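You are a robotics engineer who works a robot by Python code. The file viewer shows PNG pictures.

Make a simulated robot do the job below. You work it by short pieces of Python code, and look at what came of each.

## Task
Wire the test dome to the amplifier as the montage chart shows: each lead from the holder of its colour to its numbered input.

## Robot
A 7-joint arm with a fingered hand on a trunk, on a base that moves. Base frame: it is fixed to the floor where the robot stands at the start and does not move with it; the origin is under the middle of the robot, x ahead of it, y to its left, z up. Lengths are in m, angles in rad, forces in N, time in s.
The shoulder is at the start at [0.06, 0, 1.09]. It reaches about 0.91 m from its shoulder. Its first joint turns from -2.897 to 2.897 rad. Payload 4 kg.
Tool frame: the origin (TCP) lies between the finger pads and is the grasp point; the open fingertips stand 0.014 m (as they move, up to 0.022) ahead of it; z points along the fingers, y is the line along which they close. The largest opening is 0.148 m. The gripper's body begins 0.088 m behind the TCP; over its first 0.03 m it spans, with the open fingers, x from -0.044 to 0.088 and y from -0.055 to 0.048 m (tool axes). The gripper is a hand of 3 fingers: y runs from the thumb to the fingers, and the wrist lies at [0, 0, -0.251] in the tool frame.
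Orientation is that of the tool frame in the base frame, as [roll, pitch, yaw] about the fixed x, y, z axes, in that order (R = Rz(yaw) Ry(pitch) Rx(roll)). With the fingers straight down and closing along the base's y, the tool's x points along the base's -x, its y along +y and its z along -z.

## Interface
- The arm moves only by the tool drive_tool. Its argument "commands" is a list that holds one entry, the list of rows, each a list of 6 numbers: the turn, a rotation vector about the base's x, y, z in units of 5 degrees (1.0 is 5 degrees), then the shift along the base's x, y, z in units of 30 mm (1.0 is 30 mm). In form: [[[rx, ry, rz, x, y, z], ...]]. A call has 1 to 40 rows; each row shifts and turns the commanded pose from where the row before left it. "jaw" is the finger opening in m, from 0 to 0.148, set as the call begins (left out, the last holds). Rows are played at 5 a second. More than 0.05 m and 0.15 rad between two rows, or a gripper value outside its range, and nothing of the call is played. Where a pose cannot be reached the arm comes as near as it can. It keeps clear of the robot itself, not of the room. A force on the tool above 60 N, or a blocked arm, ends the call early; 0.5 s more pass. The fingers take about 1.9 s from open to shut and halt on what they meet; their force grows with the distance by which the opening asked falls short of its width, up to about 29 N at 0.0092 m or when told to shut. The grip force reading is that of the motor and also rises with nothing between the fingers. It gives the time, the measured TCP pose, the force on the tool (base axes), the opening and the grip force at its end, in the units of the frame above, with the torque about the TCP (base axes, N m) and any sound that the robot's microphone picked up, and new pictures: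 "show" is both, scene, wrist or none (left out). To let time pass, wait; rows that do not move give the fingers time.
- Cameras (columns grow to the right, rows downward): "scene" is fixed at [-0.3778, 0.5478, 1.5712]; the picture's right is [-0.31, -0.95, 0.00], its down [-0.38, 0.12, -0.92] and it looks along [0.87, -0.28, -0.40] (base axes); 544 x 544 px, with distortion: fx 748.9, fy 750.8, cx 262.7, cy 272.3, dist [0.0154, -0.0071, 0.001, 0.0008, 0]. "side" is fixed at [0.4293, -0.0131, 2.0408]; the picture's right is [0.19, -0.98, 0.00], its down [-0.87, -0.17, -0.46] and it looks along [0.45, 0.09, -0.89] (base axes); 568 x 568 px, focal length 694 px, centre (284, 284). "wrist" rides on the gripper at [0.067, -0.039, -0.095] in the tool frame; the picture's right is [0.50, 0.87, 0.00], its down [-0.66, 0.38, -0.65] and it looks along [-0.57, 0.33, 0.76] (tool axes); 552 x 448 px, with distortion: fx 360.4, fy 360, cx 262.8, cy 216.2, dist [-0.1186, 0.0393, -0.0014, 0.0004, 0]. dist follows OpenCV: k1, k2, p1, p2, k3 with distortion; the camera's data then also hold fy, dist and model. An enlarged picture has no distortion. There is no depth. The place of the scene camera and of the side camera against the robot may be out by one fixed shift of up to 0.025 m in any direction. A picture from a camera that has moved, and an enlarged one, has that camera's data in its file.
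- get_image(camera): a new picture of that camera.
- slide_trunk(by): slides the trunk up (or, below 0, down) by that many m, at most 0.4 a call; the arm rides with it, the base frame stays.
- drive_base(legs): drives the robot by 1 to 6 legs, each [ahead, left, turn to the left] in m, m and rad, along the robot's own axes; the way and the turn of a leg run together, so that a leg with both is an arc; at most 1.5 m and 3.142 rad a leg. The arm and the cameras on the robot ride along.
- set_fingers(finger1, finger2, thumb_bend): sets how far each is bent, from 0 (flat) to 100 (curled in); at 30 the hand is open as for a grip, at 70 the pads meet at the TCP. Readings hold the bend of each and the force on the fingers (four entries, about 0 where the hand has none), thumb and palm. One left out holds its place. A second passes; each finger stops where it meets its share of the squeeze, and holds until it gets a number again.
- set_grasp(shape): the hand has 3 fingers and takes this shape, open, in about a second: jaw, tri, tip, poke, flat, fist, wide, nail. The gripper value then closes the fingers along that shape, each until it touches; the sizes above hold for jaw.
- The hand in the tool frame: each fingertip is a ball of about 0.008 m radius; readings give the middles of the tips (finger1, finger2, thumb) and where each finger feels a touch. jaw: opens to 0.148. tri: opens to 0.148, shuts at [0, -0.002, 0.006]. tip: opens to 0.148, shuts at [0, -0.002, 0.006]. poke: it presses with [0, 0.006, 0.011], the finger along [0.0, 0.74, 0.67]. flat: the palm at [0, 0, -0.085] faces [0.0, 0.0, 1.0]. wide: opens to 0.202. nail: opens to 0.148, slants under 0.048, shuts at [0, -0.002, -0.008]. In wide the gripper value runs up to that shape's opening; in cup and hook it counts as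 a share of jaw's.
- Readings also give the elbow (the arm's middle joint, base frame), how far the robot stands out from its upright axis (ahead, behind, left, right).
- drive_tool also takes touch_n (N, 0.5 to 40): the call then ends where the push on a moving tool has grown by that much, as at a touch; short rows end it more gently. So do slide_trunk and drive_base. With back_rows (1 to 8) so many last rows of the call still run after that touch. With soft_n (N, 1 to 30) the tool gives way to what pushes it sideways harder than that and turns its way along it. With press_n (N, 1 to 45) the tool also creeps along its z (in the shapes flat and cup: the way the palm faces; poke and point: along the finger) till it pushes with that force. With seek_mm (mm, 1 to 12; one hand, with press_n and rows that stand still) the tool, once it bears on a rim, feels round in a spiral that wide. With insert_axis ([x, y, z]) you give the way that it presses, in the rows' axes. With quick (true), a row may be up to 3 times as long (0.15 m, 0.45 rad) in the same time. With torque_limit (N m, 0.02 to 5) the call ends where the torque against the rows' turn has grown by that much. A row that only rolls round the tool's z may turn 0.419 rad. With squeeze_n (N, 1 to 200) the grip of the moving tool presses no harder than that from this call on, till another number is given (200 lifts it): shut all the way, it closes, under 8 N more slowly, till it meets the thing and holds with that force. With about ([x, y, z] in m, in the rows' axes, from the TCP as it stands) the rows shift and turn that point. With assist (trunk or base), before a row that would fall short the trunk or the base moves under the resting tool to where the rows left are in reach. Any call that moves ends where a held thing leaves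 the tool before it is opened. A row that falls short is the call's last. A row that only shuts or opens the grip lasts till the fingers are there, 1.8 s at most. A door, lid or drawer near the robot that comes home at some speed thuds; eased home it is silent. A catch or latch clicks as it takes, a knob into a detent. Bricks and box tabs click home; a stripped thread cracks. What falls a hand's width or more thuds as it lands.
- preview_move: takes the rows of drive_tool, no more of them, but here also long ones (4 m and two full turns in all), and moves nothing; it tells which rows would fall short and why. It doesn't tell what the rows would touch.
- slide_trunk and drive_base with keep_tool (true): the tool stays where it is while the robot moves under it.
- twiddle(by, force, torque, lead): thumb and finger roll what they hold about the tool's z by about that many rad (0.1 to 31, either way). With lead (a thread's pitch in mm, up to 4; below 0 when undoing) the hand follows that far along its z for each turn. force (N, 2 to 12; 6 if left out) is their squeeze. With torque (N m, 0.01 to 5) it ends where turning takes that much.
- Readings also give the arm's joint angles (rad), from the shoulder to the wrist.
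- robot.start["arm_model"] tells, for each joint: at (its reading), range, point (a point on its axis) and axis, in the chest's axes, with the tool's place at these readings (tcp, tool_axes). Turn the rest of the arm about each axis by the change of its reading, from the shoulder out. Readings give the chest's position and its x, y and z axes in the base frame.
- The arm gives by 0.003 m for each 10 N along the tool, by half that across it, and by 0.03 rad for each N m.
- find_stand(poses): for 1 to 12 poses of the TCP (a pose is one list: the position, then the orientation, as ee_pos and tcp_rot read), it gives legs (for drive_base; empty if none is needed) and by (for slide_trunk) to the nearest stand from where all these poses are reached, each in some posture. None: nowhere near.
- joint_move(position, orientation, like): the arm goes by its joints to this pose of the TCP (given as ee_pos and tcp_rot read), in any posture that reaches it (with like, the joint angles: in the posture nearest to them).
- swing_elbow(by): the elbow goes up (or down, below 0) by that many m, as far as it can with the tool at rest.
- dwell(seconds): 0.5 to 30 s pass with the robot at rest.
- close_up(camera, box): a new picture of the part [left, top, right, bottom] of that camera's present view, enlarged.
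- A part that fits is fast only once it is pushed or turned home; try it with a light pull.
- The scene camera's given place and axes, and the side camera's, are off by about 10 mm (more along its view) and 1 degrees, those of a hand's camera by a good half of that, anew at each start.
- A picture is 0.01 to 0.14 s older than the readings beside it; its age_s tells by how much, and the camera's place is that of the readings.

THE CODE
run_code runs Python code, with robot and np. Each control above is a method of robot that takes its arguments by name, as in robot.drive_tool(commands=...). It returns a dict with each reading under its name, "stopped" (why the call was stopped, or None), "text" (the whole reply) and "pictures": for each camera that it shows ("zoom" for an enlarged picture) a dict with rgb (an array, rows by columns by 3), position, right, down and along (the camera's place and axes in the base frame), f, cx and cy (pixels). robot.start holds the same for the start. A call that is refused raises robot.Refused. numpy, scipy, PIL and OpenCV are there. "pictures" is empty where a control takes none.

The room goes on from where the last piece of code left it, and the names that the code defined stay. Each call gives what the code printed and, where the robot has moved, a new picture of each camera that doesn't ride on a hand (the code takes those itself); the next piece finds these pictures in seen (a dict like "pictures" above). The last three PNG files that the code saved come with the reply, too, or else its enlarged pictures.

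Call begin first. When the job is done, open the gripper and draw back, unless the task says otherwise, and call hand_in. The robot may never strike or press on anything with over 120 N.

Request:
begin()

```text
The code runs in /workdir/runs/start0.
time_s: 0.0
ee_pos: [0.228, -0.2312, 1.0222]
tcp_rot: [-3.141, 0.0, -3.141]
wrist_force: [-0.6, -0.8, -0.1]
moment: [0.03, 0.0, 0.0]
grip_width: 0.1481
grasp_force: 0.1
shape: jaw
bend: [30.0, 30.0, 30.0]
finger forces: [0.1, 0.1, 0.0, 0.1, 0.0, 0.1]
fingertips: [[0.0714, 0.0405, 0.0057], [-0.0714, 0.0415, 0.0058], [-0.0002, -0.0823, 0.0064]]
joint angles: [0.148, -0.154, -0.735, 2.29, -0.126, 0.97, -2.377]
elbow: [0.0329, -0.02, 1.4284]
trunk travel left (down, up): [-0.525, 0.065]
robot x, y, heading: [-0.0011, -0.001, 0.001]
stands out: [0.31, 0.285, 0.328, 0.322]
chest position: [0.0009, -0.0002, 1.0895]
chest axes: [[1.0, 0.0, 0.0], [0.0, 1.0, 0.0], [0.0, 0.0, 1.0]]
at 0 s; pictures: scene, side
```

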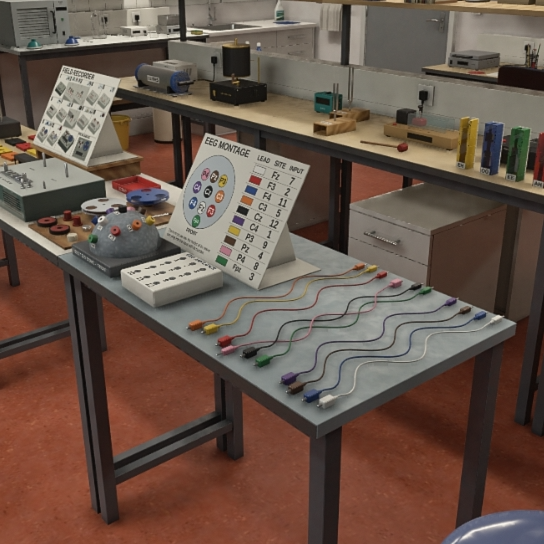

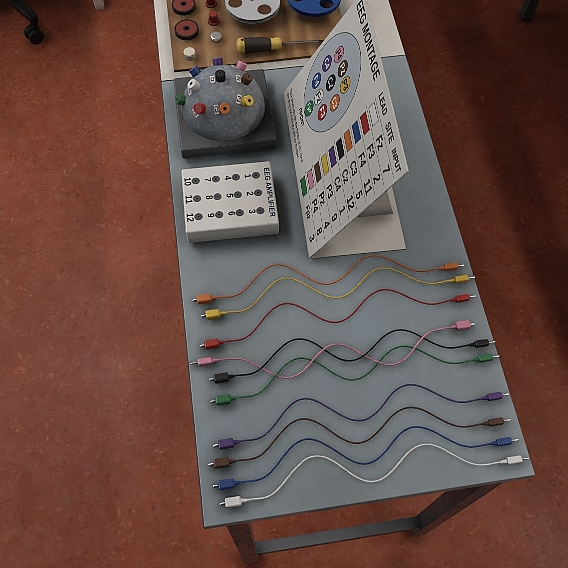

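```python
import json
print(robot.start.keys())
for k,v in robot.start.items():
    if k not in('pictures','text'): print(k,v)
for c,p in robot.start['pictures'].items():
    print(c,{k:v for k,v in p.items() if k!='rgb'})
a=robot.close_up(camera='scene',box=[160,125,320,295])
b=robot.close_up(camera='side',box=[165,45,295,175])
c=robot.close_up(camera='side',box=[170,140,300,270])
print(a['text'])
```

```text
dict_keys(['stopped', 'text', 'time_s', 'ee_pos', 'tcp_rot', 'wrist_force', 'moment', 'grip_width', 'grasp_force', 'shape', 'bend', 'finger forces', 'fingertips', 'joint angles', 'elbow', 'trunk travel left (down, up)', 'robot x, y, heading', 'stands out', 'chest position', 'chest axes', 'pictures', 'arm_model'])
stopped None
time_s 0.0
ee_pos [0.228, -0.2312, 1.0222]
tcp_rot [-3.141, 0.0, -3.141]
wrist_force [-0.6, -0.8, -0.1]
moment [0.03, 0.0, 0.0]
grip_width 0.1481
grasp_force 0.1
shape jaw
bend [30.0, 30.0, 30.0]
finger forces [0.1, 0.1, 0.0, 0.1, 0.0, 0.1]
fingertips [[0.0714, 0.0405, 0.0057], [-0.0714, 0.0415, 0.0058], [-0.0002, -0.0823, 0.0064]]
joint angles [0.148, -0.154, -0.735, 2.29, -0.126, 0.97, -2.377]
elbow [0.0329, -0.02, 1.4284]
trunk travel left (down, up) [-0.525, 0.065]
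robot x, y, heading [-0.0011, -0.001, 0.001]
stands out [0.31, 0.285, 0.328, 0.322]
chest position [0.0009, -0.0002, 1.0895]
chest axes [[1.0, 0.0, 0.0], [0.0, 1.0, 0.0], [0.0, 0.0, 1.0]]
arm_model {'at': [0.14853, -0.15446, -0.73409, 2.29005, -0.12531, 0.97023, -2.37644], 'range': [[-2.86234, 2.86234], [-1.46608, 2.05949], [-2.56563, 2.56563], [0.03491, 2.56563], [-2.86234, 2.86234], [-2.00713, 2.00713], [-3.00197, 3.00197]], 'point': [[0.06, 0.0, -0.1617], [0.06, 0.0, 0.0002], [0.0447, 0.0023, 0.1], [0.0317, -0.0205, 0.337], [0.1017, -0.1, 0.3084], [0.2274, -0.2309, 0.1841], [0.2274, -0.2309, 0.1141]], 'axis': [[0.0, 0.0, -1.0], [0.148, 0.989, 0.0], [-0.1521, 0.0227, 0.9881], [0.7645, 0.6363, 0.103], [0.5714, -0.595, -0.5652], [0.7213, 0.6927, -0.0001], [-0.0001, 0.0, -1.0]], 'slides': [False, False, False, False, False, False, False], 'tcp': [0.2274, -0.2309, -0.0666], 'tool_axes': [[-1.0, -0.0001, 0.0001], [-0.0001, 1.0, 0.0], [-0.0001, 0.0, -1.0]]}
scene {'position': array([-0.3778,  0.5478,  1.5712]), 'right': array([-0.3054, -0.9522,  0.    ]), 'down': array([-0.3786,  0.1214, -0.9176]), 'along': array([ 0.8737, -0.2802, -0.3976]), 'f': 748.9, 'cx': 262.7, 'cy': 272.3, 'fy': 750.8, 'dist': array([ 0.0154, -0.0071,  0.001 ,  0.0008,  0.    ]), 'model': 'radial', 'age_s': 0.113}
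wrist {'position': array([ 0.1597, -0.2702,  1.119 ]), 'right': array([-5.007e-01,  8.657e-01,  3.000e-04]), 'down': array([0.6553, 0.3788, 0.6536]), 'along': array([ 0.5657,  0.3273, -0.7569]), 'f': 360.4, 'cx': 262.8, 'cy': 216.2, 'fy': 360.0, 'dist': array([-0.1186,  0.0393, -0.0014,  0.0004,  0.    ]), 'model': 'radial', 'age_s': 0.036}
side {'position': array([ 0.4293, -0.0131,  2.0408]), 'right': array([ 0.1916, -0.9815,  0.    ]), 'down': array([-0.8729, -0.1704, -0.4571]), 'along': array([ 0.4487,  0.0876, -0.8894]), 'f': 693.5, 'cx': 284.0, 'cy': 284.0, 'age_s': 0.069}
3.21 times; it has an f, cx and cy of its own
at 0 s; pictures: 002_zoom.png, 003_zoom.png, 004_zoom.png
```

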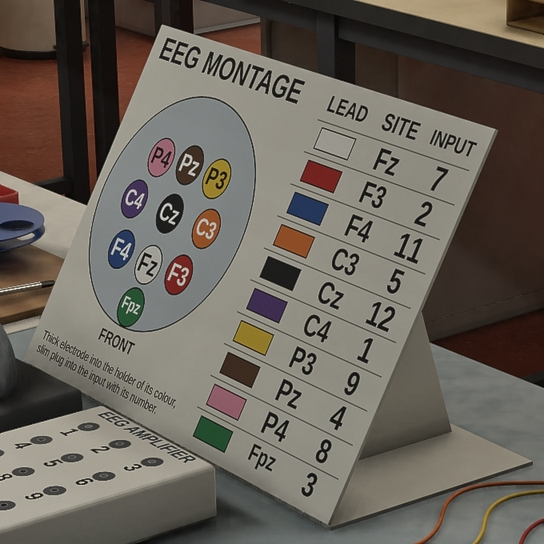

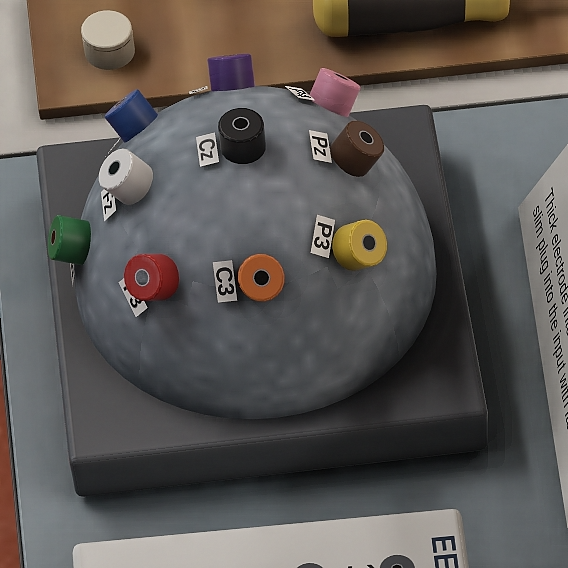

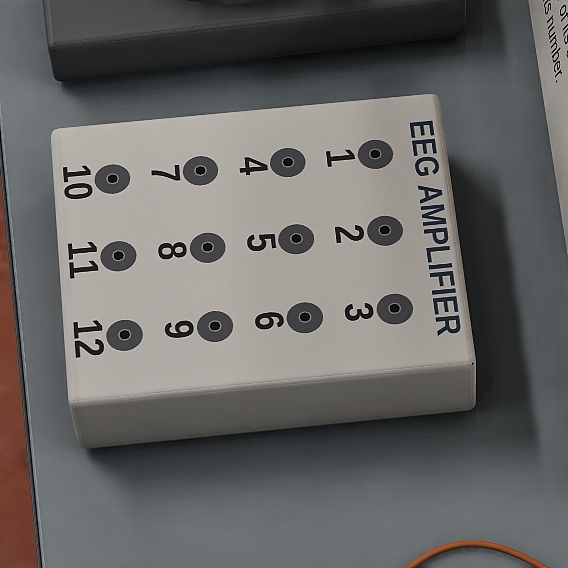

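```python
a=robot.close_up(camera='side',box=[180,280,300,400])
b=robot.close_up(camera='side',box=[190,400,310,520])
c=robot.close_up(camera='side',box=[410,250,530,370])
```

```text
at 0 s; pictures: 005_zoom.png, 006_zoom.png, 007_zoom.png
```

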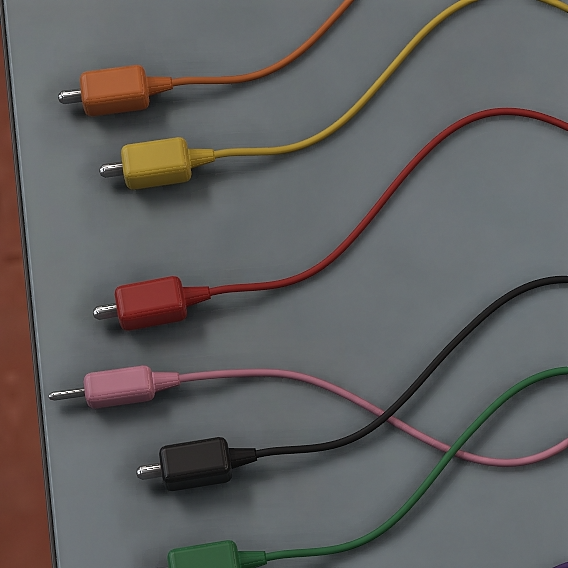

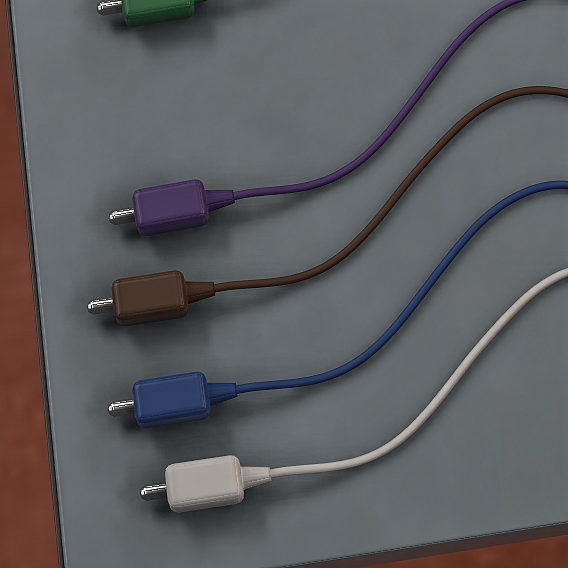

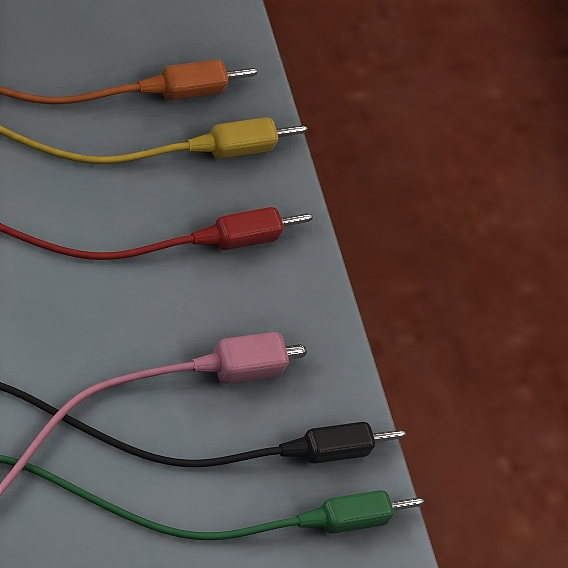

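```python
a=robot.close_up(camera='side',box=[430,370,550,490])
b=robot.close_up(camera='scene',box=[180,300,350,430])
from PIL import Image
Image.fromarray(robot.start['pictures']['wrist']['rgb']).save('w.png')
```

```text
at 0 s; pictures: w.png
```

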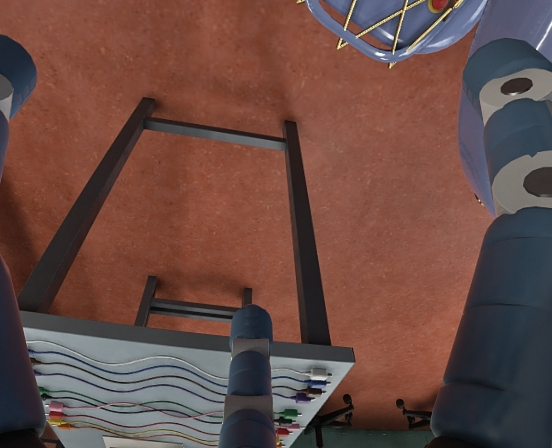

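```python
import cv2, numpy as np
from scipy.spatial.transform import Rotation as Rot
np.set_printoptions(precision=4,suppress=True,linewidth=150)
def Kof(p):
    return np.array([[p['f'],0,p['cx']],[0,p.get('fy',p['f']),p['cy']],[0,0,1.]]), np.array(p.get('dist',np.zeros(5)),float)
def ray(p,uv):
    K,d=Kof(p)
    n=cv2.undistortPointsIter(np.array([[uv]],float),K,d,None,None,(3,50,1e-9))[0,0]
    v=n[0]*np.array(p['right'])+n[1]*np.array(p['down'])+np.array(p['along'])
    return np.array(p['position'],float),v/np.linalg.norm(v)
def proj(p,X):
    K,d=Kof(p); X=np.atleast_2d(X)-p['position']
    Xc=np.stack([X@p['right'],X@p['down'],X@p['along']],1)
    return cv2.projectPoints(Xc,np.zeros(3),np.zeros(3),K,d)[0][:,0]
def onz(p,uv,z):
    o,v=ray(p,uv); return o+v*(z-o[2])/v[2]
def tri(obs):
    A=np.zeros((3,3));b=np.zeros(3);rs=[]
    for p,uv in obs:
        o,v=ray(p,uv);M=np.eye(3)-np.outer(v,v);A+=M;b+=M@o;rs.append((o,M))
    X=np.linalg.solve(A,b)
    return X,[round(float(np.linalg.norm(M@(X-o))),4) for o,M in rs]
S0=robot.start['pictures']['scene'];D0=robot.start['pictures']['side']
for n,u,v in [('corner near left',(317,426),(204,527)),('near right',(515,323),(535,476)),('white thick',(327,401),(233,502)),('orange thick',(196,325),(204,299)),('orange slim',(358,267),(451,267)),('white slim',(497,319),(514,460)),('amp corner',(153,292),(186,233)),('amp corner2',(223,270),(278,223)),('Cz',(123,207),(220,73)),('chart top near',(306,165),(409,171)),('chart top far',(207,133),(358,-5))]:
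    print(n,*tri([(S0,u),(D0,v)]))
```

```text
corner near left [0.5672 0.1489 0.8554] [0.0029, 0.0029]
near right [ 0.7542 -0.3659  0.8707] [0.0118, 0.0118]
white thick [0.6136 0.1113 0.8665] [0.0042, 0.0042]
orange thick [0.9706 0.2532 0.855 ] [0.0068, 0.0068]
orange slim [ 1.1319 -0.1943  0.8605] [0.0156, 0.0156]
white slim [ 0.771  -0.3309  0.877 ] [0.0092, 0.0092]
amp corner [1.0903 0.3178 0.8849] [0.0086, 0.0086]
amp corner2 [1.1433 0.1458 0.8924] [0.0096, 0.0096]
Cz [1.433  0.3261 0.9679] [0.0105, 0.0105]
chart top near [ 1.1514 -0.0656  1.116 ] [0.0203, 0.0203]
chart top far [1.5501 0.0717 1.1104] [0.0148, 0.0148]
at 0 s; pictures: none, as the robot has not moved
```

```python
import time,datetime
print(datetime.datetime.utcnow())
Z=[0,0,0,0,0,0]
for sh in ['jaw','tri','tip','nail']:
    r=robot.set_grasp(shape=sh)
    print(sh)
    for w in [0.06,0.04,0.03,0.022,0.016,0.012,0.0]:
        r=robot.drive_tool(commands=[[Z]*3],jaw=w)
        print(w,r['grip_width'],r['fingertips'],r['bend'],r['time_s'])
print(r['text'])
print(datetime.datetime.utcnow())
```

```text
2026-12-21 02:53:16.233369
jaw
0.06 0.0604 [[0.0333, 0.0192, 0.0069], [-0.0329, 0.0195, 0.0063], [-0.0001, -0.0368, 0.0061]] [54.0, 54.0, 53.0] 3.2
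0.04 0.0405 [[0.0237, 0.0134, 0.0068], [-0.0242, 0.0135, 0.0066], [0.0, -0.0281, 0.0065]] [59.0, 59.0, 59.0] 4.8
0.03 0.0299 [[0.0195, 0.0113, 0.0057], [-0.0195, 0.0111, 0.0059], [0.0006, -0.0235, 0.0056]] [62.0, 62.0, 61.0] 6.0
0.022 0.0225 [[0.0149, 0.0088, 0.0045], [-0.0142, 0.0096, 0.0047], [-0.0001, -0.0186, 0.0056]] [65.0, 65.0, 64.0] 7.2
0.016 0.0164 [[0.0133, 0.0083, 0.0061], [-0.0134, 0.0083, 0.0068], [0.0003, -0.0153, 0.006]] [66.0, 66.0, 65.0] 8.4
0.012 0.0114 [[0.012, 0.0065, 0.0064], [-0.0122, 0.0073, 0.0061], [0.0001, -0.0147, 0.0062]] [67.0, 67.0, 67.0] 9.8
0.0 0.0 [[0.0049, 0.0037, 0.0058], [-0.005, 0.0038, 0.0057], [-0.0004, -0.0058, 0.0045]] [71.0, 71.0, 70.0] 11.1
tri
0.06 0.0604 [[0.0333, 0.0194, 0.0066], [-0.0335, 0.0188, 0.0061], [0.0001, -0.038, 0.0055]] [54.0, 54.0, 53.0] 14.4
0.04 0.0409 [[0.0241, 0.0143, 0.0057], [-0.0245, 0.0143, 0.006], [0.0, -0.0285, 0.0055]] [59.0, 59.0, 59.0] 15.8
0.03 0.0293 [[0.0194, 0.0118, 0.0051], [-0.0202, 0.0112, 0.006], [-0.0004, -0.0223, 0.0059]] [62.0, 62.0, 62.0] 16.9
0.022 0.023 [[0.0163, 0.0089, 0.0046], [-0.0158, 0.0084, 0.005], [0.0006, -0.0189, 0.0065]] [64.0, 64.0, 64.0] 18.1
0.016 0.0154 [[0.0141, 0.0081, 0.0066], [-0.0143, 0.0078, 0.0065], [-0.0003, -0.0162, 0.0054]] [66.0, 66.0, 66.0] 19.1
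0.012 0.0116 [[0.0105, 0.0059, 0.0053], [-0.0105, 0.0057, 0.0049], [-0.0006, -0.0145, 0.0057]] [68.0, 68.0, 67.0] 19.9
0.0 0.0 [[0.0052, 0.0036, 0.0057], [-0.0047, 0.0039, 0.0062], [0.0005, -0.0046, 0.0058]] [71.0, 71.0, 70.0] 21.4
tip
0.06 0.0602 [[0.0322, 0.019, 0.0064], [-0.0333, 0.0186, 0.0063], [0.0, -0.0375, 0.0058]] [54.0, 54.0, 54.0] 24.8
0.04 0.04 [[0.023, 0.0137, 0.0067], [-0.0224, 0.0135, 0.0066], [-0.0001, -0.0277, 0.0064]] [60.0, 60.0, 59.0] 26.2
0.03 0.0313 [[0.0208, 0.012, 0.0066], [-0.0198, 0.012, 0.0057], [0.0001, -0.0233, 0.0058]] [62.0, 62.0, 61.0] 27.4
0.022 0.0211 [[0.0161, 0.0093, 0.0063], [-0.0162, 0.009, 0.0058], [0.0002, -0.0197, 0.0056]] [64.0, 64.0, 64.0] 28.6
0.016 0.0164 [[0.0142, 0.0078, 0.0055], [-0.0135, 0.0082, 0.0058], [-0.0002, -0.0166, 0.0058]] [66.0, 66.0, 66.0] 29.9
0.012 0.0123 [[0.0108, 0.0071, 0.0056], [-0.011, 0.0073, 0.0062], [0.0005, -0.0137, 0.0062]] [67.0, 67.0, 67.0] 30.9
0.0 0.0002 [[0.0049, 0.0033, 0.0049], [-0.0047, 0.0032, 0.0046], [-0.0001, -0.005, 0.0052]] [71.0, 71.0, 70.0] 32.2
nail
0.06 0.0583 [[0.0312, 0.0188, -0.002], [-0.0321, 0.0186, -0.0023], [-0.0001, -0.0381, -0.0008]] [56.0, 56.0, 46.0] 35.9
0.04 0.04 [[0.0241, 0.0143, -0.0081], [-0.0242, 0.0147, -0.009], [0.0015, -0.0286, -0.0083]] [64.0, 64.0, 52.0] 37.6
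0.03 0.0288 [[0.0196, 0.011, -0.0089], [-0.0196, 0.0113, -0.0095], [-0.0003, -0.0233, -0.0091]] [67.0, 67.0, 55.0] 39.0
0.022 0.0221 [[0.0162, 0.0101, -0.008], [-0.0159, 0.0092, -0.0095], [-0.0001, -0.0187, -0.0079]] [70.0, 70.0, 57.0] 40.4
0.016 0.0161 [[0.0137, 0.0077, -0.0079], [-0.0134, 0.008, -0.0091], [0.0002, -0.0163, -0.0083]] [71.0, 71.0, 59.0] 41.4
0.012 0.0119 [[0.0118, 0.0065, -0.0086], [-0.0118, 0.006, -0.0088], [-0.0001, -0.0136, -0.007]] [72.0, 72.0, 60.0] 42.5
0.0 0.0 [[0.0046, 0.0042, -0.0074], [-0.0051, 0.005, -0.0083], [0.0004, -0.0053, -0.0079]] [75.0, 75.0, 83.0] 43.8
time_s: 43.8
ee_pos: [0.228, -0.2313, 1.0222]
tcp_rot: [-3.141, 0.0, -3.141]
wrist_force: [0.7, 0.3, 0.6]
mean force: [-0.15, 0.23, -0.04]
moment: [0.01, -0.03, 0.02]
grip_width: 0.0
grasp_force: 29.2
shape: nail
bend: [75.0, 75.0, 83.0]
finger forces: [0.1, 0.1, 0.1, 0.1, 0.0, 0.0]
fingertips: [[0.0046, 0.0042, -0.0074], [-0.0051, 0.005, -0.0083], [0.0004, -0.0053, -0.0079]]
joint angles: [0.148, -0.154, -0.735, 2.29, -0.126, 0.97, -2.377]
elbow: [0.0329, -0.02, 1.4284]
joints allow a turn about the tool's z of: [5.411, -1.745]
trunk travel left (down, up): [-0.525, 0.065]
robot x, y, heading: [-0.0011, -0.001, 0.001]
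stands out: [0.285, 0.285, 0.328, 0.292]
chest position: [0.0009, -0.0002, 1.0895]
chest axes: [[1.0, 0.0, 0.0], [0.0, 1.0, 0.0], [0.0, 0.0, 1.0]]
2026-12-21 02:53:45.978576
at 44 s; pictures: scene, side
```

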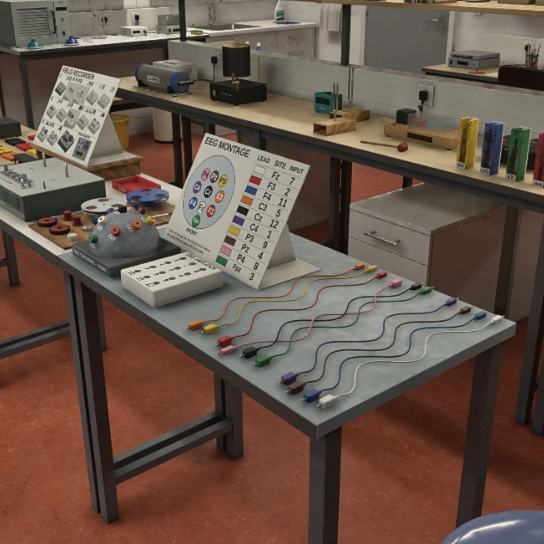

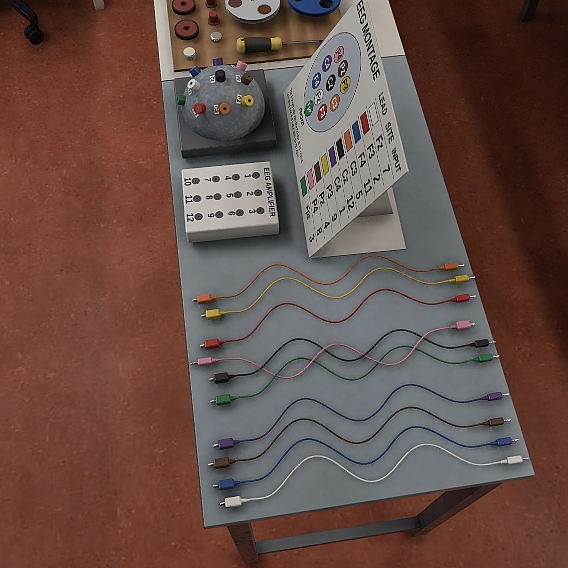

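```python
r=robot.set_grasp(shape='jaw')
r=robot.drive_base(legs=[[0,0,0.9]])
print(r['text'])
w=robot.get_image(camera='wrist')['pictures']['wrist']
Image.fromarray(w['rgb']).save('w.png')
print(r['pictures']['scene']['position'])
```

```text
time_s: 47.2
ee_pos: [0.3232, 0.0356, 1.0231]
tcp_rot: [-3.141, -0.001, -2.237]
wrist_force: [0.7, 0.4, 0.0]
moment: [0.0, -0.01, -0.02]
grip_width: 0.1469
grasp_force: 0.0
shape: jaw
bend: [30.0, 30.0, 31.0]
finger forces: [0.0, 0.1, 0.1, 0.1, 0.0, 0.0]
fingertips: [[0.0704, 0.0402, 0.006], [-0.0702, 0.0413, 0.0064], [0.0007, -0.082, 0.0056]]
joint angles: [0.148, -0.154, -0.733, 2.29, -0.126, 0.97, -2.375]
elbow: [0.0328, 0.0126, 1.4251]
trunk travel left (down, up): [-0.525, 0.065]
robot x, y, heading: [0.0005, 0.0008, 0.901]
stands out: [0.31, 0.35, 0.328, 0.322]
chest position: [0.0008, -0.0002, 1.0895]
chest axes: [[0.618, 0.7862, 0.0], [-0.7862, 0.618, -0.0001], [-0.0001, 0.0, 1.0]]
[-0.3778  0.5478  1.5712]
at 47 s; pictures: scene, side, w.png
```

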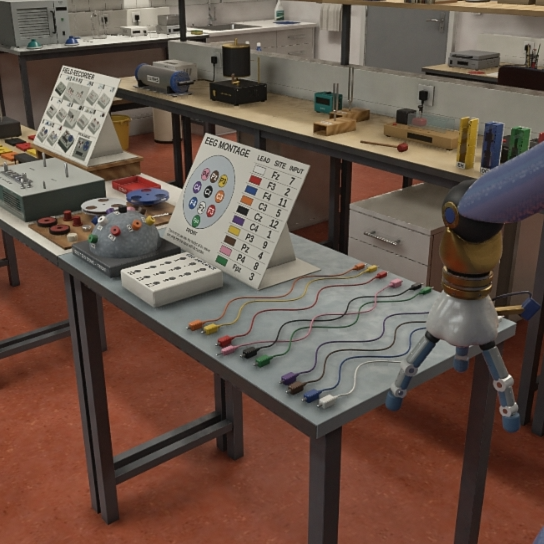

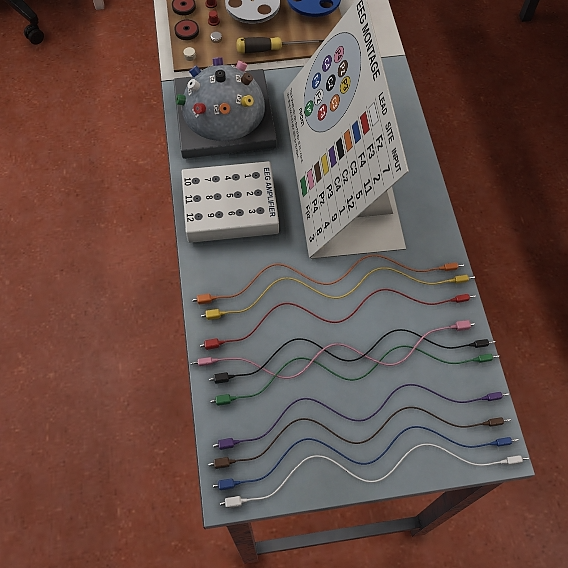

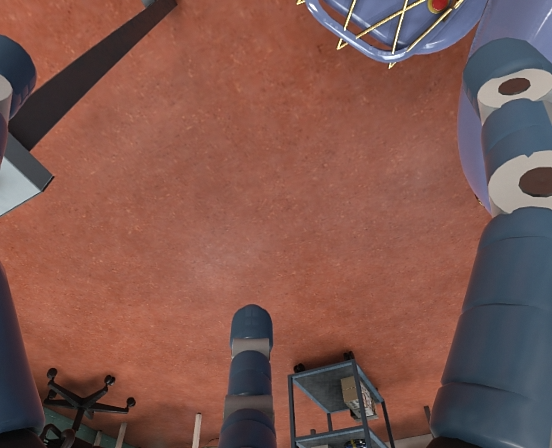

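```python
ims=[]
for b in [0,15,30,50,60,70,80,90,100]:
    r=robot.set_fingers(finger1=30,finger2=30,thumb_bend=b)
    print(b,r['fingertips'][2],r['bend'],r['grip_width'])
r=robot.set_fingers(finger1=30,finger2=30,thumb_bend=30)
for b in [0,70,85,100]:
    r=robot.set_fingers(finger1=30,finger2=b,thumb_bend=30)
    print(b,r['fingertips'][1],r['bend'],r['grip_width'])
    z=robot.close_up(camera='scene',box=[370,270,544,444])['pictures']['zoom']
    ims.append(z['rgb'])
Image.fromarray(np.vstack([np.hstack(ims[:2]),np.hstack(ims[2:])])).save('m.png')
```

```text
0 [-0.0005, -0.1113, -0.0138] [30.0, 30.0, 1.0] 0.1542
15 [0.0002, -0.0983, -0.0025] [30.0, 30.0, 16.0] 0.1418
30 [-0.0004, -0.0819, 0.006] [30.0, 30.0, 23.0] 0.127
50 [-0.0006, -0.0567, 0.0093] [30.0, 30.0, 35.0] 0.1056
60 [0.0002, -0.0261, 0.0062] [30.0, 30.0, 60.0] 0.0822
70 [0.0, -0.0079, 0.0061] [30.0, 30.0, 70.0] 0.0713
80 [0.0004, 0.0084, -0.0062] [30.0, 30.0, 80.0] 0.0636
90 [0.0, 0.0215, -0.0231] [30.0, 30.0, 95.0] 0.064
100 [-0.0003, 0.0286, -0.0392] [30.0, 30.0, 100.0] 0.0702
0 [-0.0955, 0.0558, -0.013] [30.0, 3.0, 20.0] 0.1267
70 [-0.0394, 0.0231, 0.0113] [30.0, 49.0, 31.0] 0.1265
85 [0.0099, -0.0065, -0.0142] [30.0, 83.0, 31.0] 0.1287
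100 [0.0181, -0.0101, -0.0449] [30.0, 100.0, 31.0] 0.1288
at 63 s; pictures: scene, side, m.png
```

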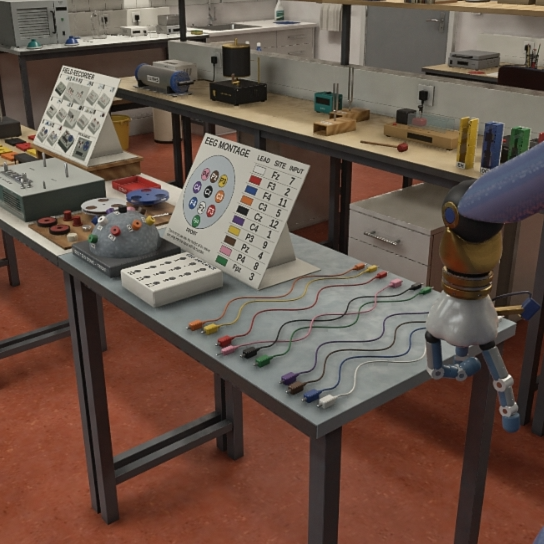

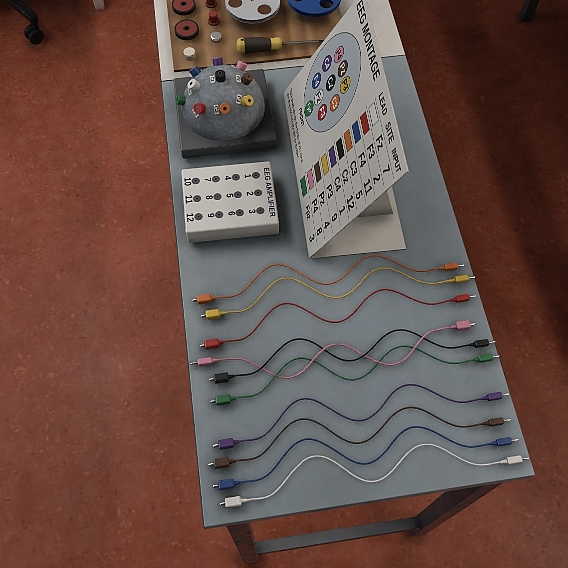

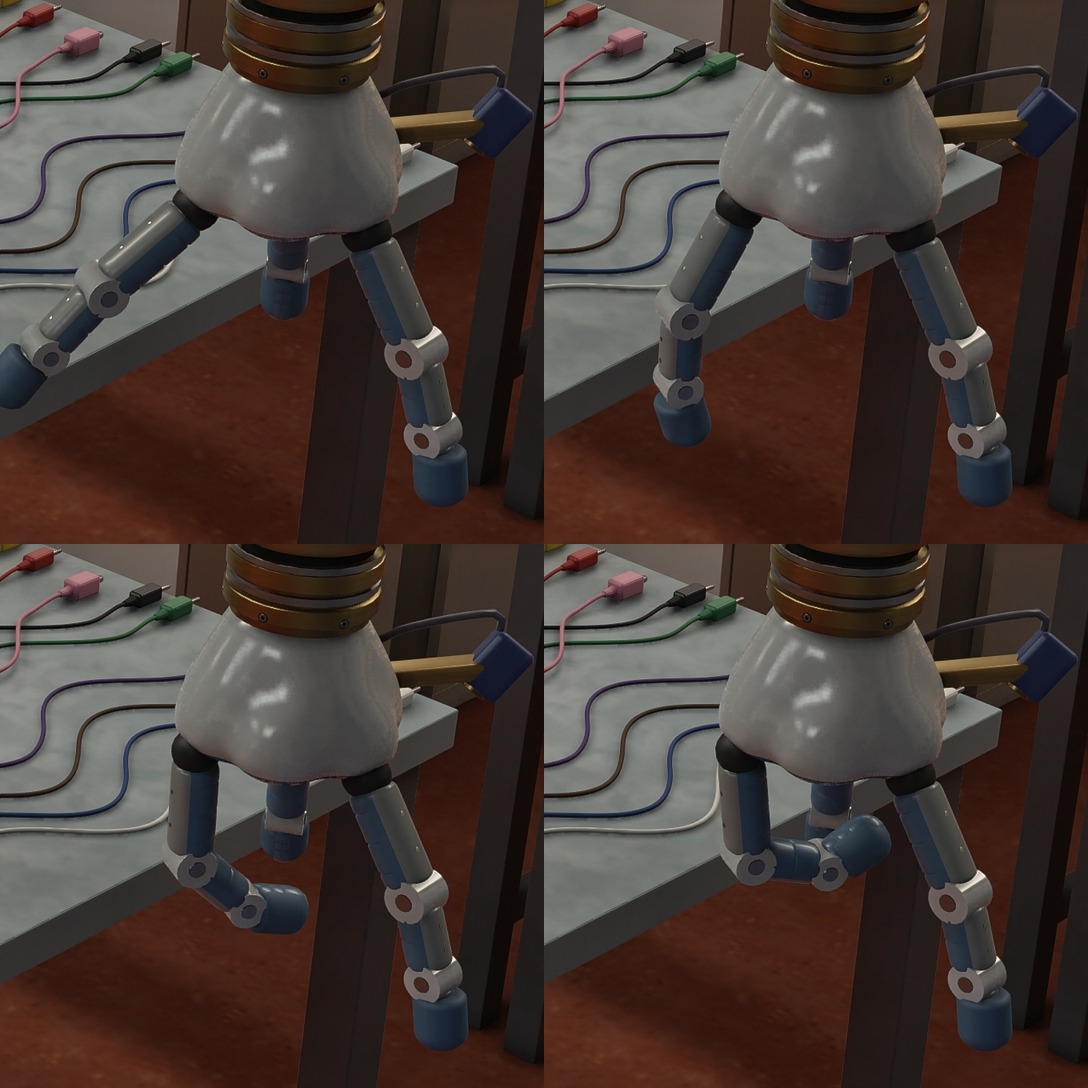

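```python
r=robot.set_grasp(shape='jaw')
r=robot.drive_tool(commands=[[Z]*10],jaw=0.016)
print(r['fingertips'])
z=robot.close_up(camera='scene',box=[390,270,544,424])['pictures']['zoom']
HZ=(z,r)
w=robot.get_image(camera='wrist')['pictures']['wrist']
Image.fromarray(np.hstack([z['rgb'],np.pad(w['rgb'],((0,96),(0,0),(0,0)))])).save('m.png')
r=robot.drive_base(legs=[[0,0.2,0],[0.8,0,0],[0,0,-2.12],[0,0.55,0],[0.2,0,0]])
print(r['text'])
```

```text
[[0.0136, 0.0086, 0.0059], [-0.0129, 0.0077, 0.0052], [-0.0001, -0.0161, 0.0059]]
time_s: 85.1
ee_pos: [0.7857, 0.4848, 1.0227]
tcp_rot: [-3.14, 0.0, 1.947]
wrist_force: [0.5, -0.1, 0.5]
moment: [0.01, 0.02, 0.02]
grip_width: 0.0169
grasp_force: 0.0
shape: jaw
bend: [66.0, 66.0, 65.0]
finger forces: [0.0, 0.0, 0.1, 0.1, 0.0, 0.0]
fingertips: [[0.0136, 0.0086, 0.0059], [-0.0129, 0.0077, 0.0052], [-0.0001, -0.0161, 0.0059]]
joint angles: [0.148, -0.154, -0.733, 2.29, -0.126, 0.97, -2.375]
elbow: [0.9136, 0.746, 1.4251]
trunk travel left (down, up): [-0.525, 0.065]
robot x, y, heading: [0.9179, 0.7791, -1.192]
stands out: [0.282, 0.333, 0.328, 0.292]
chest position: [0.9181, 0.7826, 1.0901]
chest axes: [[0.3671, -0.9302, 0.0007], [0.9302, 0.3671, 0.0002], [-0.0005, 0.0006, 1.0]]
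at 85 s; pictures: scene, side, m.png
```

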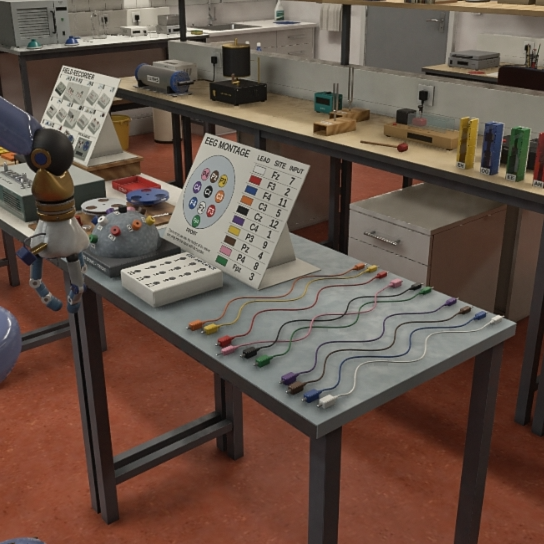

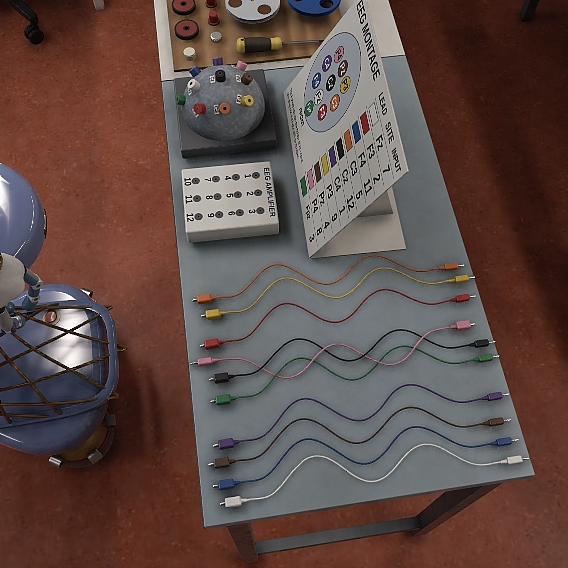

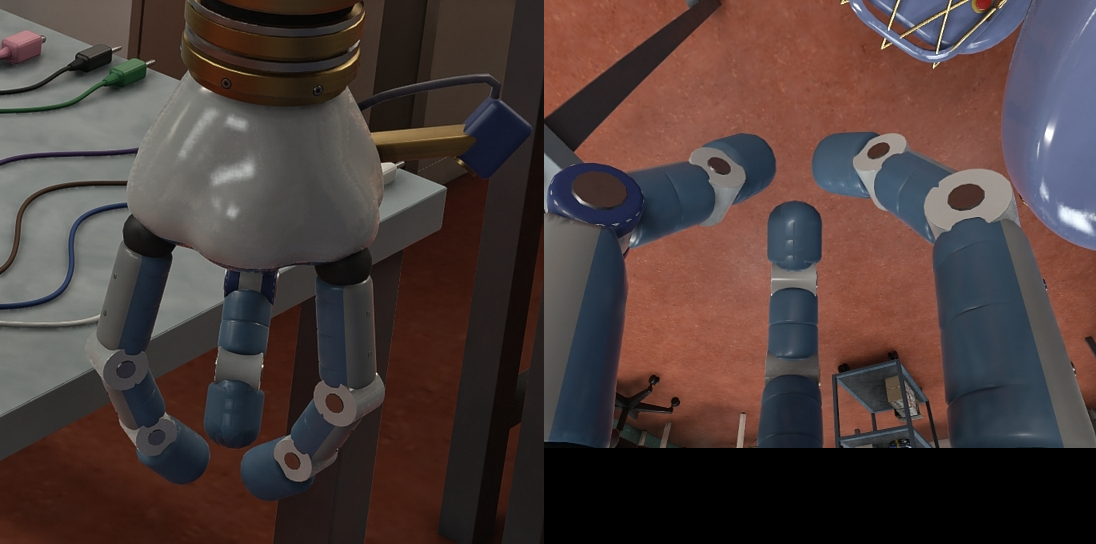

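```python
lib=r'''
import numpy as np, cv2, time
from PIL import Image
from scipy.spatial.transform import Rotation as Rot, Slerp
from scipy.optimize import least_squares
Z=[0,0,0,0,0,0]
AM=robot.start['arm_model']
AQ=np.array(AM['at']);AR=np.array(AM['range']);AP=np.array(AM['point']);AA=np.array(AM['axis']);AA=AA/np.linalg.norm(AA,axis=1)[:,None]
AT=np.array(AM['tcp']);ARt=Rot.from_matrix(np.array(AM['tool_axes']).T).as_matrix()
def unit(v): v=np.array(v,float);return v/np.linalg.norm(v)
def rod(a,t):
    K=np.array([[0,-a[2],a[1]],[a[2],0,-a[0]],[-a[1],a[0],0]]);return np.eye(3)+np.sin(t)*K+(1-np.cos(t))*K@K
def RV(v): return Rot.from_rotvec(v).as_matrix()
def LG(R): return Rot.from_matrix(R).as_rotvec()
def fk(q,ch):
    R=ch[1].copy();t=ch[0].copy();P=[];A=[]
    for i in range(7):
        P.append(R@AP[i]+t);A.append(R@AA[i])
        Ri=rod(AA[i],q[i]-AQ[i]);t=t+R@(AP[i]-Ri@AP[i]);R=R@Ri
    return R@AT+t,R@ARt,np.array(P),np.array(A)
def ik(p,R,q0,ch,it=60,m=0.06):
    q=np.array(q0,float);lo=AR[:,0]+m;hi=AR[:,1]-m
    for k in range(it):
        pp,RR,P,A=fk(q,ch);e=np.r_[p-pp,0.3*LG(R@RR.T)]
        if np.linalg.norm(e)<2e-4:break
        J=np.vstack([np.cross(A,pp-P).T,0.3*A.T])
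        w=np.ones(7)
        for _ in range(3):
            Jw=J*w;dq=w*(Jw.T@np.linalg.solve(Jw@Jw.T+2e-4*np.eye(6),e))
            b=((q>=hi-1e-6)&(dq>0))|((q<=lo+1e-6)&(dq<0))
            if not b.any():break
            w[b]=0
        s=np.abs(dq).max()
        if s>0.4:dq*=0.4/s
        q=np.clip(q+dq,lo,hi)
    return q,np.linalg.norm(e)
ST={}
def upd(r):
    if 'ee_pos' in r: ST['r']=r
    return r
def pose(r=None):
    r=r or ST['r'];return np.array(r['ee_pos'],float),Rot.from_euler('xyz',r['tcp_rot']).as_matrix()
def chest(r=None):
    r=r or ST['r'];return np.array(r['chest position'],float),Rot.from_matrix(np.array(r['chest axes']).T).as_matrix()
def qnow(): return np.array(ST['r']['joint angles'],float)
def rpy(R): return Rot.from_matrix(R).as_euler('xyz').tolist()
def mkrows(p0,R0,p1,R1,step=0.03,ang=0.1,nmin=1):
    d=p1-p0;w=LG(R1@R0.T)
    n=int(max(nmin,np.ceil(np.linalg.norm(d)/step),np.ceil(np.linalg.norm(w)/ang)))
    return [np.r_[w/n/np.radians(5),d/n/0.03].tolist()]*n
def dt(rows,**k):
    r=upd(robot.drive_tool(commands=[rows],**k))
    if r['stopped']: print('STOP:',r['stopped'])
    return r
def hold(n=2,**k): return dt([Z]*n,**k)
def Kof(p):
    return np.array([[p['f'],0,p['cx']],[0,p.get('fy',p['f']),p['cy']],[0,0,1.]]), np.array(p.get('dist',np.zeros(5)),float)
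def ray(p,uv):
    K,d=Kof(p)
    n=cv2.undistortPointsIter(np.array([[uv]],float),K,d,None,None,(3,50,1e-9))[0,0]
    v=n[0]*np.array(p['right'])+n[1]*np.array(p['down'])+np.array(p['along'])
    return np.array(p['position'],float),v/np.linalg.norm(v)
def proj(p,X):
    X=np.atleast_2d(X)-p['position']
    z=X@p['along'];x=X@p['right']/z;y=X@p['down']/z
    if 'dist' in p:
        k1,k2,p1,p2,k3=p['dist'];r2=x*x+y*y;s=1+k1*r2+k2*r2*r2+k3*r2**3
        x,y=x*s+2*p1*x*y+p2*(r2+2*x*x),y*s+p1*(r2+2*y*y)+2*p2*x*y
    return np.stack([p['f']*x+p['cx'],p.get('fy',p['f'])*y+p['cy']],1)
def onz(p,uv,z):
    o,v=ray(p,uv); return o+v*(z-o[2])/v[2]
def tri(obs):
    A=np.zeros((3,3));b=np.zeros(3);rs=[]
    for p,uv in obs:
        o,v=ray(p,uv);M=np.eye(3)-np.outer(v,v);A+=M;b+=M@o;rs.append((o,M))
    X=np.linalg.solve(A,b)
    return X,[round(float(np.linalg.norm(M@(X-o))),4) for o,M in rs]
def montage(ims,cols=2,name='m.png',scale=1):
    ims=[i['rgb'] if isinstance(i,dict) else i for i in ims]
    h=max(i.shape[0] for i in ims);w=max(i.shape[1] for i in ims)
    rows=(len(ims)+cols-1)//cols;M=np.zeros((rows*h,min(cols,len(ims))*w,3),np.uint8)
    for k,i in enumerate(ims): M[k//cols*h:k//cols*h+i.shape[0],k%cols*w:k%cols*w+i.shape[1]]=i[...,:3]
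    if scale!=1:M=cv2.resize(M,None,fx=scale,fy=scale,interpolation=cv2.INTER_AREA)
    Image.fromarray(M).save(name)
'''
open('lib1.py','w').write(lib);exec(lib)
upd(r)
p,R,P,A=fk(qnow(),chest());print(p,pose()[0],LG(R@pose()[1].T));print(P)
print(w.keys(), z.keys(),{k:v for k,v in z.items() if k!='rgb'})
g=robot.get_image(camera='wrist');print(g.keys(),g['text'])
wp=g['pictures']['wrist'];p,R=pose()
print(R.T@(wp['position']-p),R.T@wp['right'],R.T@wp['down'],R.T@wp['along'])
wp=robot.start['pictures']['wrist'];p,R=pose(robot.start)
print(R.T@(wp['position']-p),R.T@wp['right'],R.T@wp['down'],R.T@wp['along'])
import os;print(os.cpu_count(),os.listdir('.'))
```

```text
[0.787  0.486  1.0236] [0.7857 0.4848 1.0227] [ 0.0005 -0.001   0.0003]
[[0.9402 0.7267 0.9284]
 [0.9401 0.7268 1.0903]
 [0.9366 0.7419 1.1901]
 [0.9106 0.7456 1.4271]
 [0.8625 0.6512 1.3985]
 [0.7871 0.4861 1.2743]
 [0.7871 0.4861 1.2043]]
dict_keys(['position', 'right', 'down', 'along', 'f', 'cx', 'cy', 'fy', 'dist', 'model', 'age_s', 'rgb']) dict_keys(['position', 'right', 'down', 'along', 'f', 'cx', 'cy', 'age_s', 'rgb']) {'position': array([-0.3778,  0.5478,  1.5712]), 'right': array([-0.3054, -0.9522,  0.    ]), 'down': array([-0.3786,  0.1214, -0.9176]), 'along': array([ 0.8737, -0.2802, -0.3976]), 'f': 2655.6, 'cx': -450.7, 'cy': 8.5, 'age_s': 0.082}
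dict_keys(['stopped', 'text', 'taken', 'pictures']) taken
[ 0.0682 -0.0379 -0.0963] [ 0.4994  0.8664 -0.0017] [-0.6559  0.3769 -0.654 ] [-0.566   0.3277  0.7565]
[ 0.0683 -0.039  -0.0968] [ 0.5002  0.866  -0.0008] [-0.6555  0.378  -0.6538] [-0.5659  0.3274  0.7567]
2 ['now.json', '.link', '.new', '.mark', 'w.png', '.shown', 'printed.txt', 'pics', 'lib1.py', 'm.png']
at 85 s; pictures: none, as the robot has not moved
```

```python
lib=r'''
def simpath(p1,R1,q0=None,p0=None,R0=None,ch=None,n=None):
    ch=ch or chest()
    if q0 is None:q0=qnow()
    if p0 is None:p0,R0=fk(q0,ch)[:2]
    w=LG(R1@R0.T);n=n or int(max(1,np.ceil(np.linalg.norm(p1-p0)/0.03),np.ceil(np.linalg.norm(w)/0.12)))
    q=q0;qs=[];em=0
    for i in range(1,n+1):
        q,e=ik(p0+(p1-p0)*i/n,RV(w*i/n)@R0,q,ch);qs.append(q);em=max(em,e)
    return np.array(qs),em
def goto(p1,R1=None,step=0.03,ang=0.1,fix=0,chk=True,**k):
    p0,R0=pose();p1=np.array(p1,float)
    if R1 is None:R1=R0
    rows=mkrows(p0,R0,p1,R1,step,ang)
    if chk and len(rows)>2:
        pv=robot.preview_move(commands=[rows[:40]]);ST['pv']=pv
        if 'short' in pv['text'] and 'no row' not in pv['text'].lower() and 'none' not in pv['text'].lower():
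            print('PREVIEW:',pv['text']);raise RuntimeError('preview')
    while rows:
        r=dt(rows[:40],**k);rows=rows[40:];k.pop('jaw',None)
        if r['stopped']:return r
    for i in range(fix):
        p0,R0=pose()
        if np.linalg.norm(p0-p1)<0.0005 and np.linalg.norm(LG(R1@R0.T))<0.004:break
        r=dt(mkrows(p0,R0,p1,R1,step,ang)+[Z])
    return r
def Rdown(yaw): return Rot.from_euler('xyz',[np.pi,0,yaw]).as_matrix()
def wpic(): 
    p=robot.get_image(camera='wrist')['pictures']['wrist'];p['r']=ST['r'];return p
CP=np.array([0.0683,-0.0385,-0.0965]);CA=unit([-0.566,0.3275,0.7566])
def viewpose(T,R,d): return T-R@CA*d-R@CP
'''
open('lib2.py','w').write(lib);exec(lib)
AC=onz(D0,(230,195),0.895);print(AC)
p,R=pose()
R1=Rdown(1.9);p1=viewpose(AC,R1,0.36);print(p1)
print(robot.preview_move(commands=[mkrows(p,R,p1,R1)]))
print(simpath(p1,R1)[0][-1])
```

```text
[1.1821 0.2433 0.895 ]
[1.0632 0.3458 1.0709]
{'stopped': None, 'text': 'every row is in reach\nfingertips at the last pose, as now bent (base frame): [[1.067, 0.363, 1.066], [1.076, 0.338, 1.067], [1.049, 0.342, 1.066]]', 'every row is in reach': '', 'fingertips at the last pose, as now bent (base frame)': [[1.067, 0.363, 1.066], [1.076, 0.338, 1.067], [1.049, 0.342, 1.066]], 'pictures': {}}
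[-0.1922  0.1649 -0.2859  1.8225  0.0501  1.1618 -1.634 ]
at 85 s; pictures: scene, side
```

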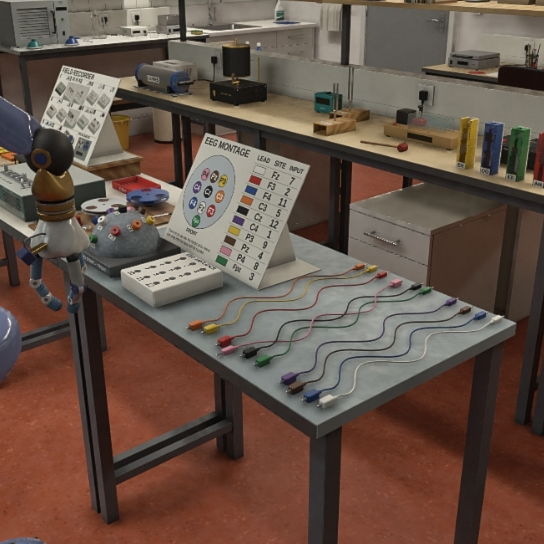

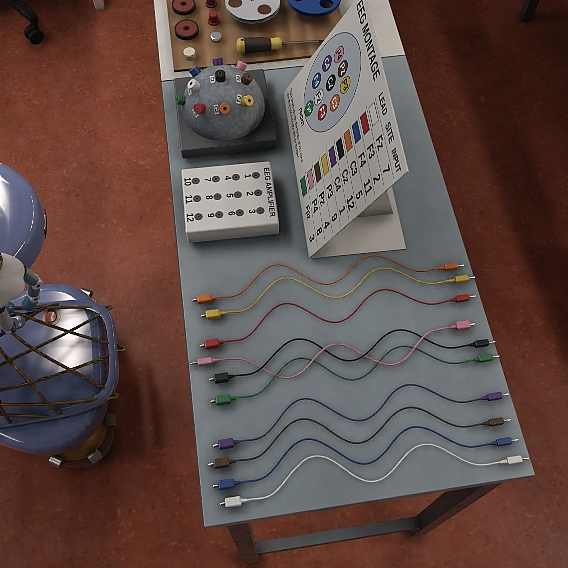

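```python
lib=r'''
def goto(p1,R1=None,step=0.03,ang=0.1,fix=0,chk=True,**k):
    p0,R0=pose();p1=np.array(p1,float)
    if R1 is None:R1=R0
    rows=mkrows(p0,R0,p1,R1,step,ang)
    if chk and len(rows)>2:
        pv=robot.preview_move(commands=[rows[:40]]);ST['pv']=pv
        if 'every row is in reach' not in pv['text']:
            print('PREVIEW:',pv['text']);raise RuntimeError('preview')
    while rows:
        r=dt(rows[:40],**k);rows=rows[40:];k.pop('jaw',None)
        if r['stopped']:return r
    for i in range(fix):
        p0,R0=pose()
        if np.linalg.norm(p0-p1)<0.0005 and np.linalg.norm(LG(R1@R0.T))<0.004:break
        r=dt(mkrows(p0,R0,p1,R1,step,ang)+[Z])
    return r
def zoom(cam,box):
    p=robot.close_up(camera=cam,box=[int(round(b)) for b in box])['pictures']['zoom'];p['r']=ST['r'];p['cam']=cam;return p
'''
open('lib2.py','a').write(lib);exec(lib)
REF={}
for n,c,b in [('d_amp','side',[180,150,285,255]),('d_dome','side',[170,50,275,155]),('s_amp','scene',[118,225,228,335]),('s_dome','scene',[72,180,172,280]),
  ('d_L1','side',[180,285,275,380]),('d_L2','side',[180,345,275,440]),('d_L3','side',[190,425,285,520]),('d_R1','side',[415,250,510,345]),('d_R2','side',[440,310,535,405]),('d_R3','side',[455,380,550,475]),
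  ('s_L1','scene',[180,300,280,400]),('s_L2','scene',[255,340,355,440]),('s_R1','scene',[340,235,440,335]),('s_R2','scene',[415,260,515,360]),('s_chart','scene',[160,125,330,295]),('d_chart','side',[270,0,568,298])]:
    REF[n]=zoom(c,b)
goto(p1,R1,jaw=0.148);r=hold()
print(r['ee_pos'],r['joint angles'])
W=[wpic()]
montage([W[0],REF['s_dome']])
```

```text
[1.0634, 0.3487, 1.0706] [-0.183, 0.159, -0.274, 1.829, 0.051, 1.164, -1.63]
at 88 s; pictures: scene, side, m.png
```

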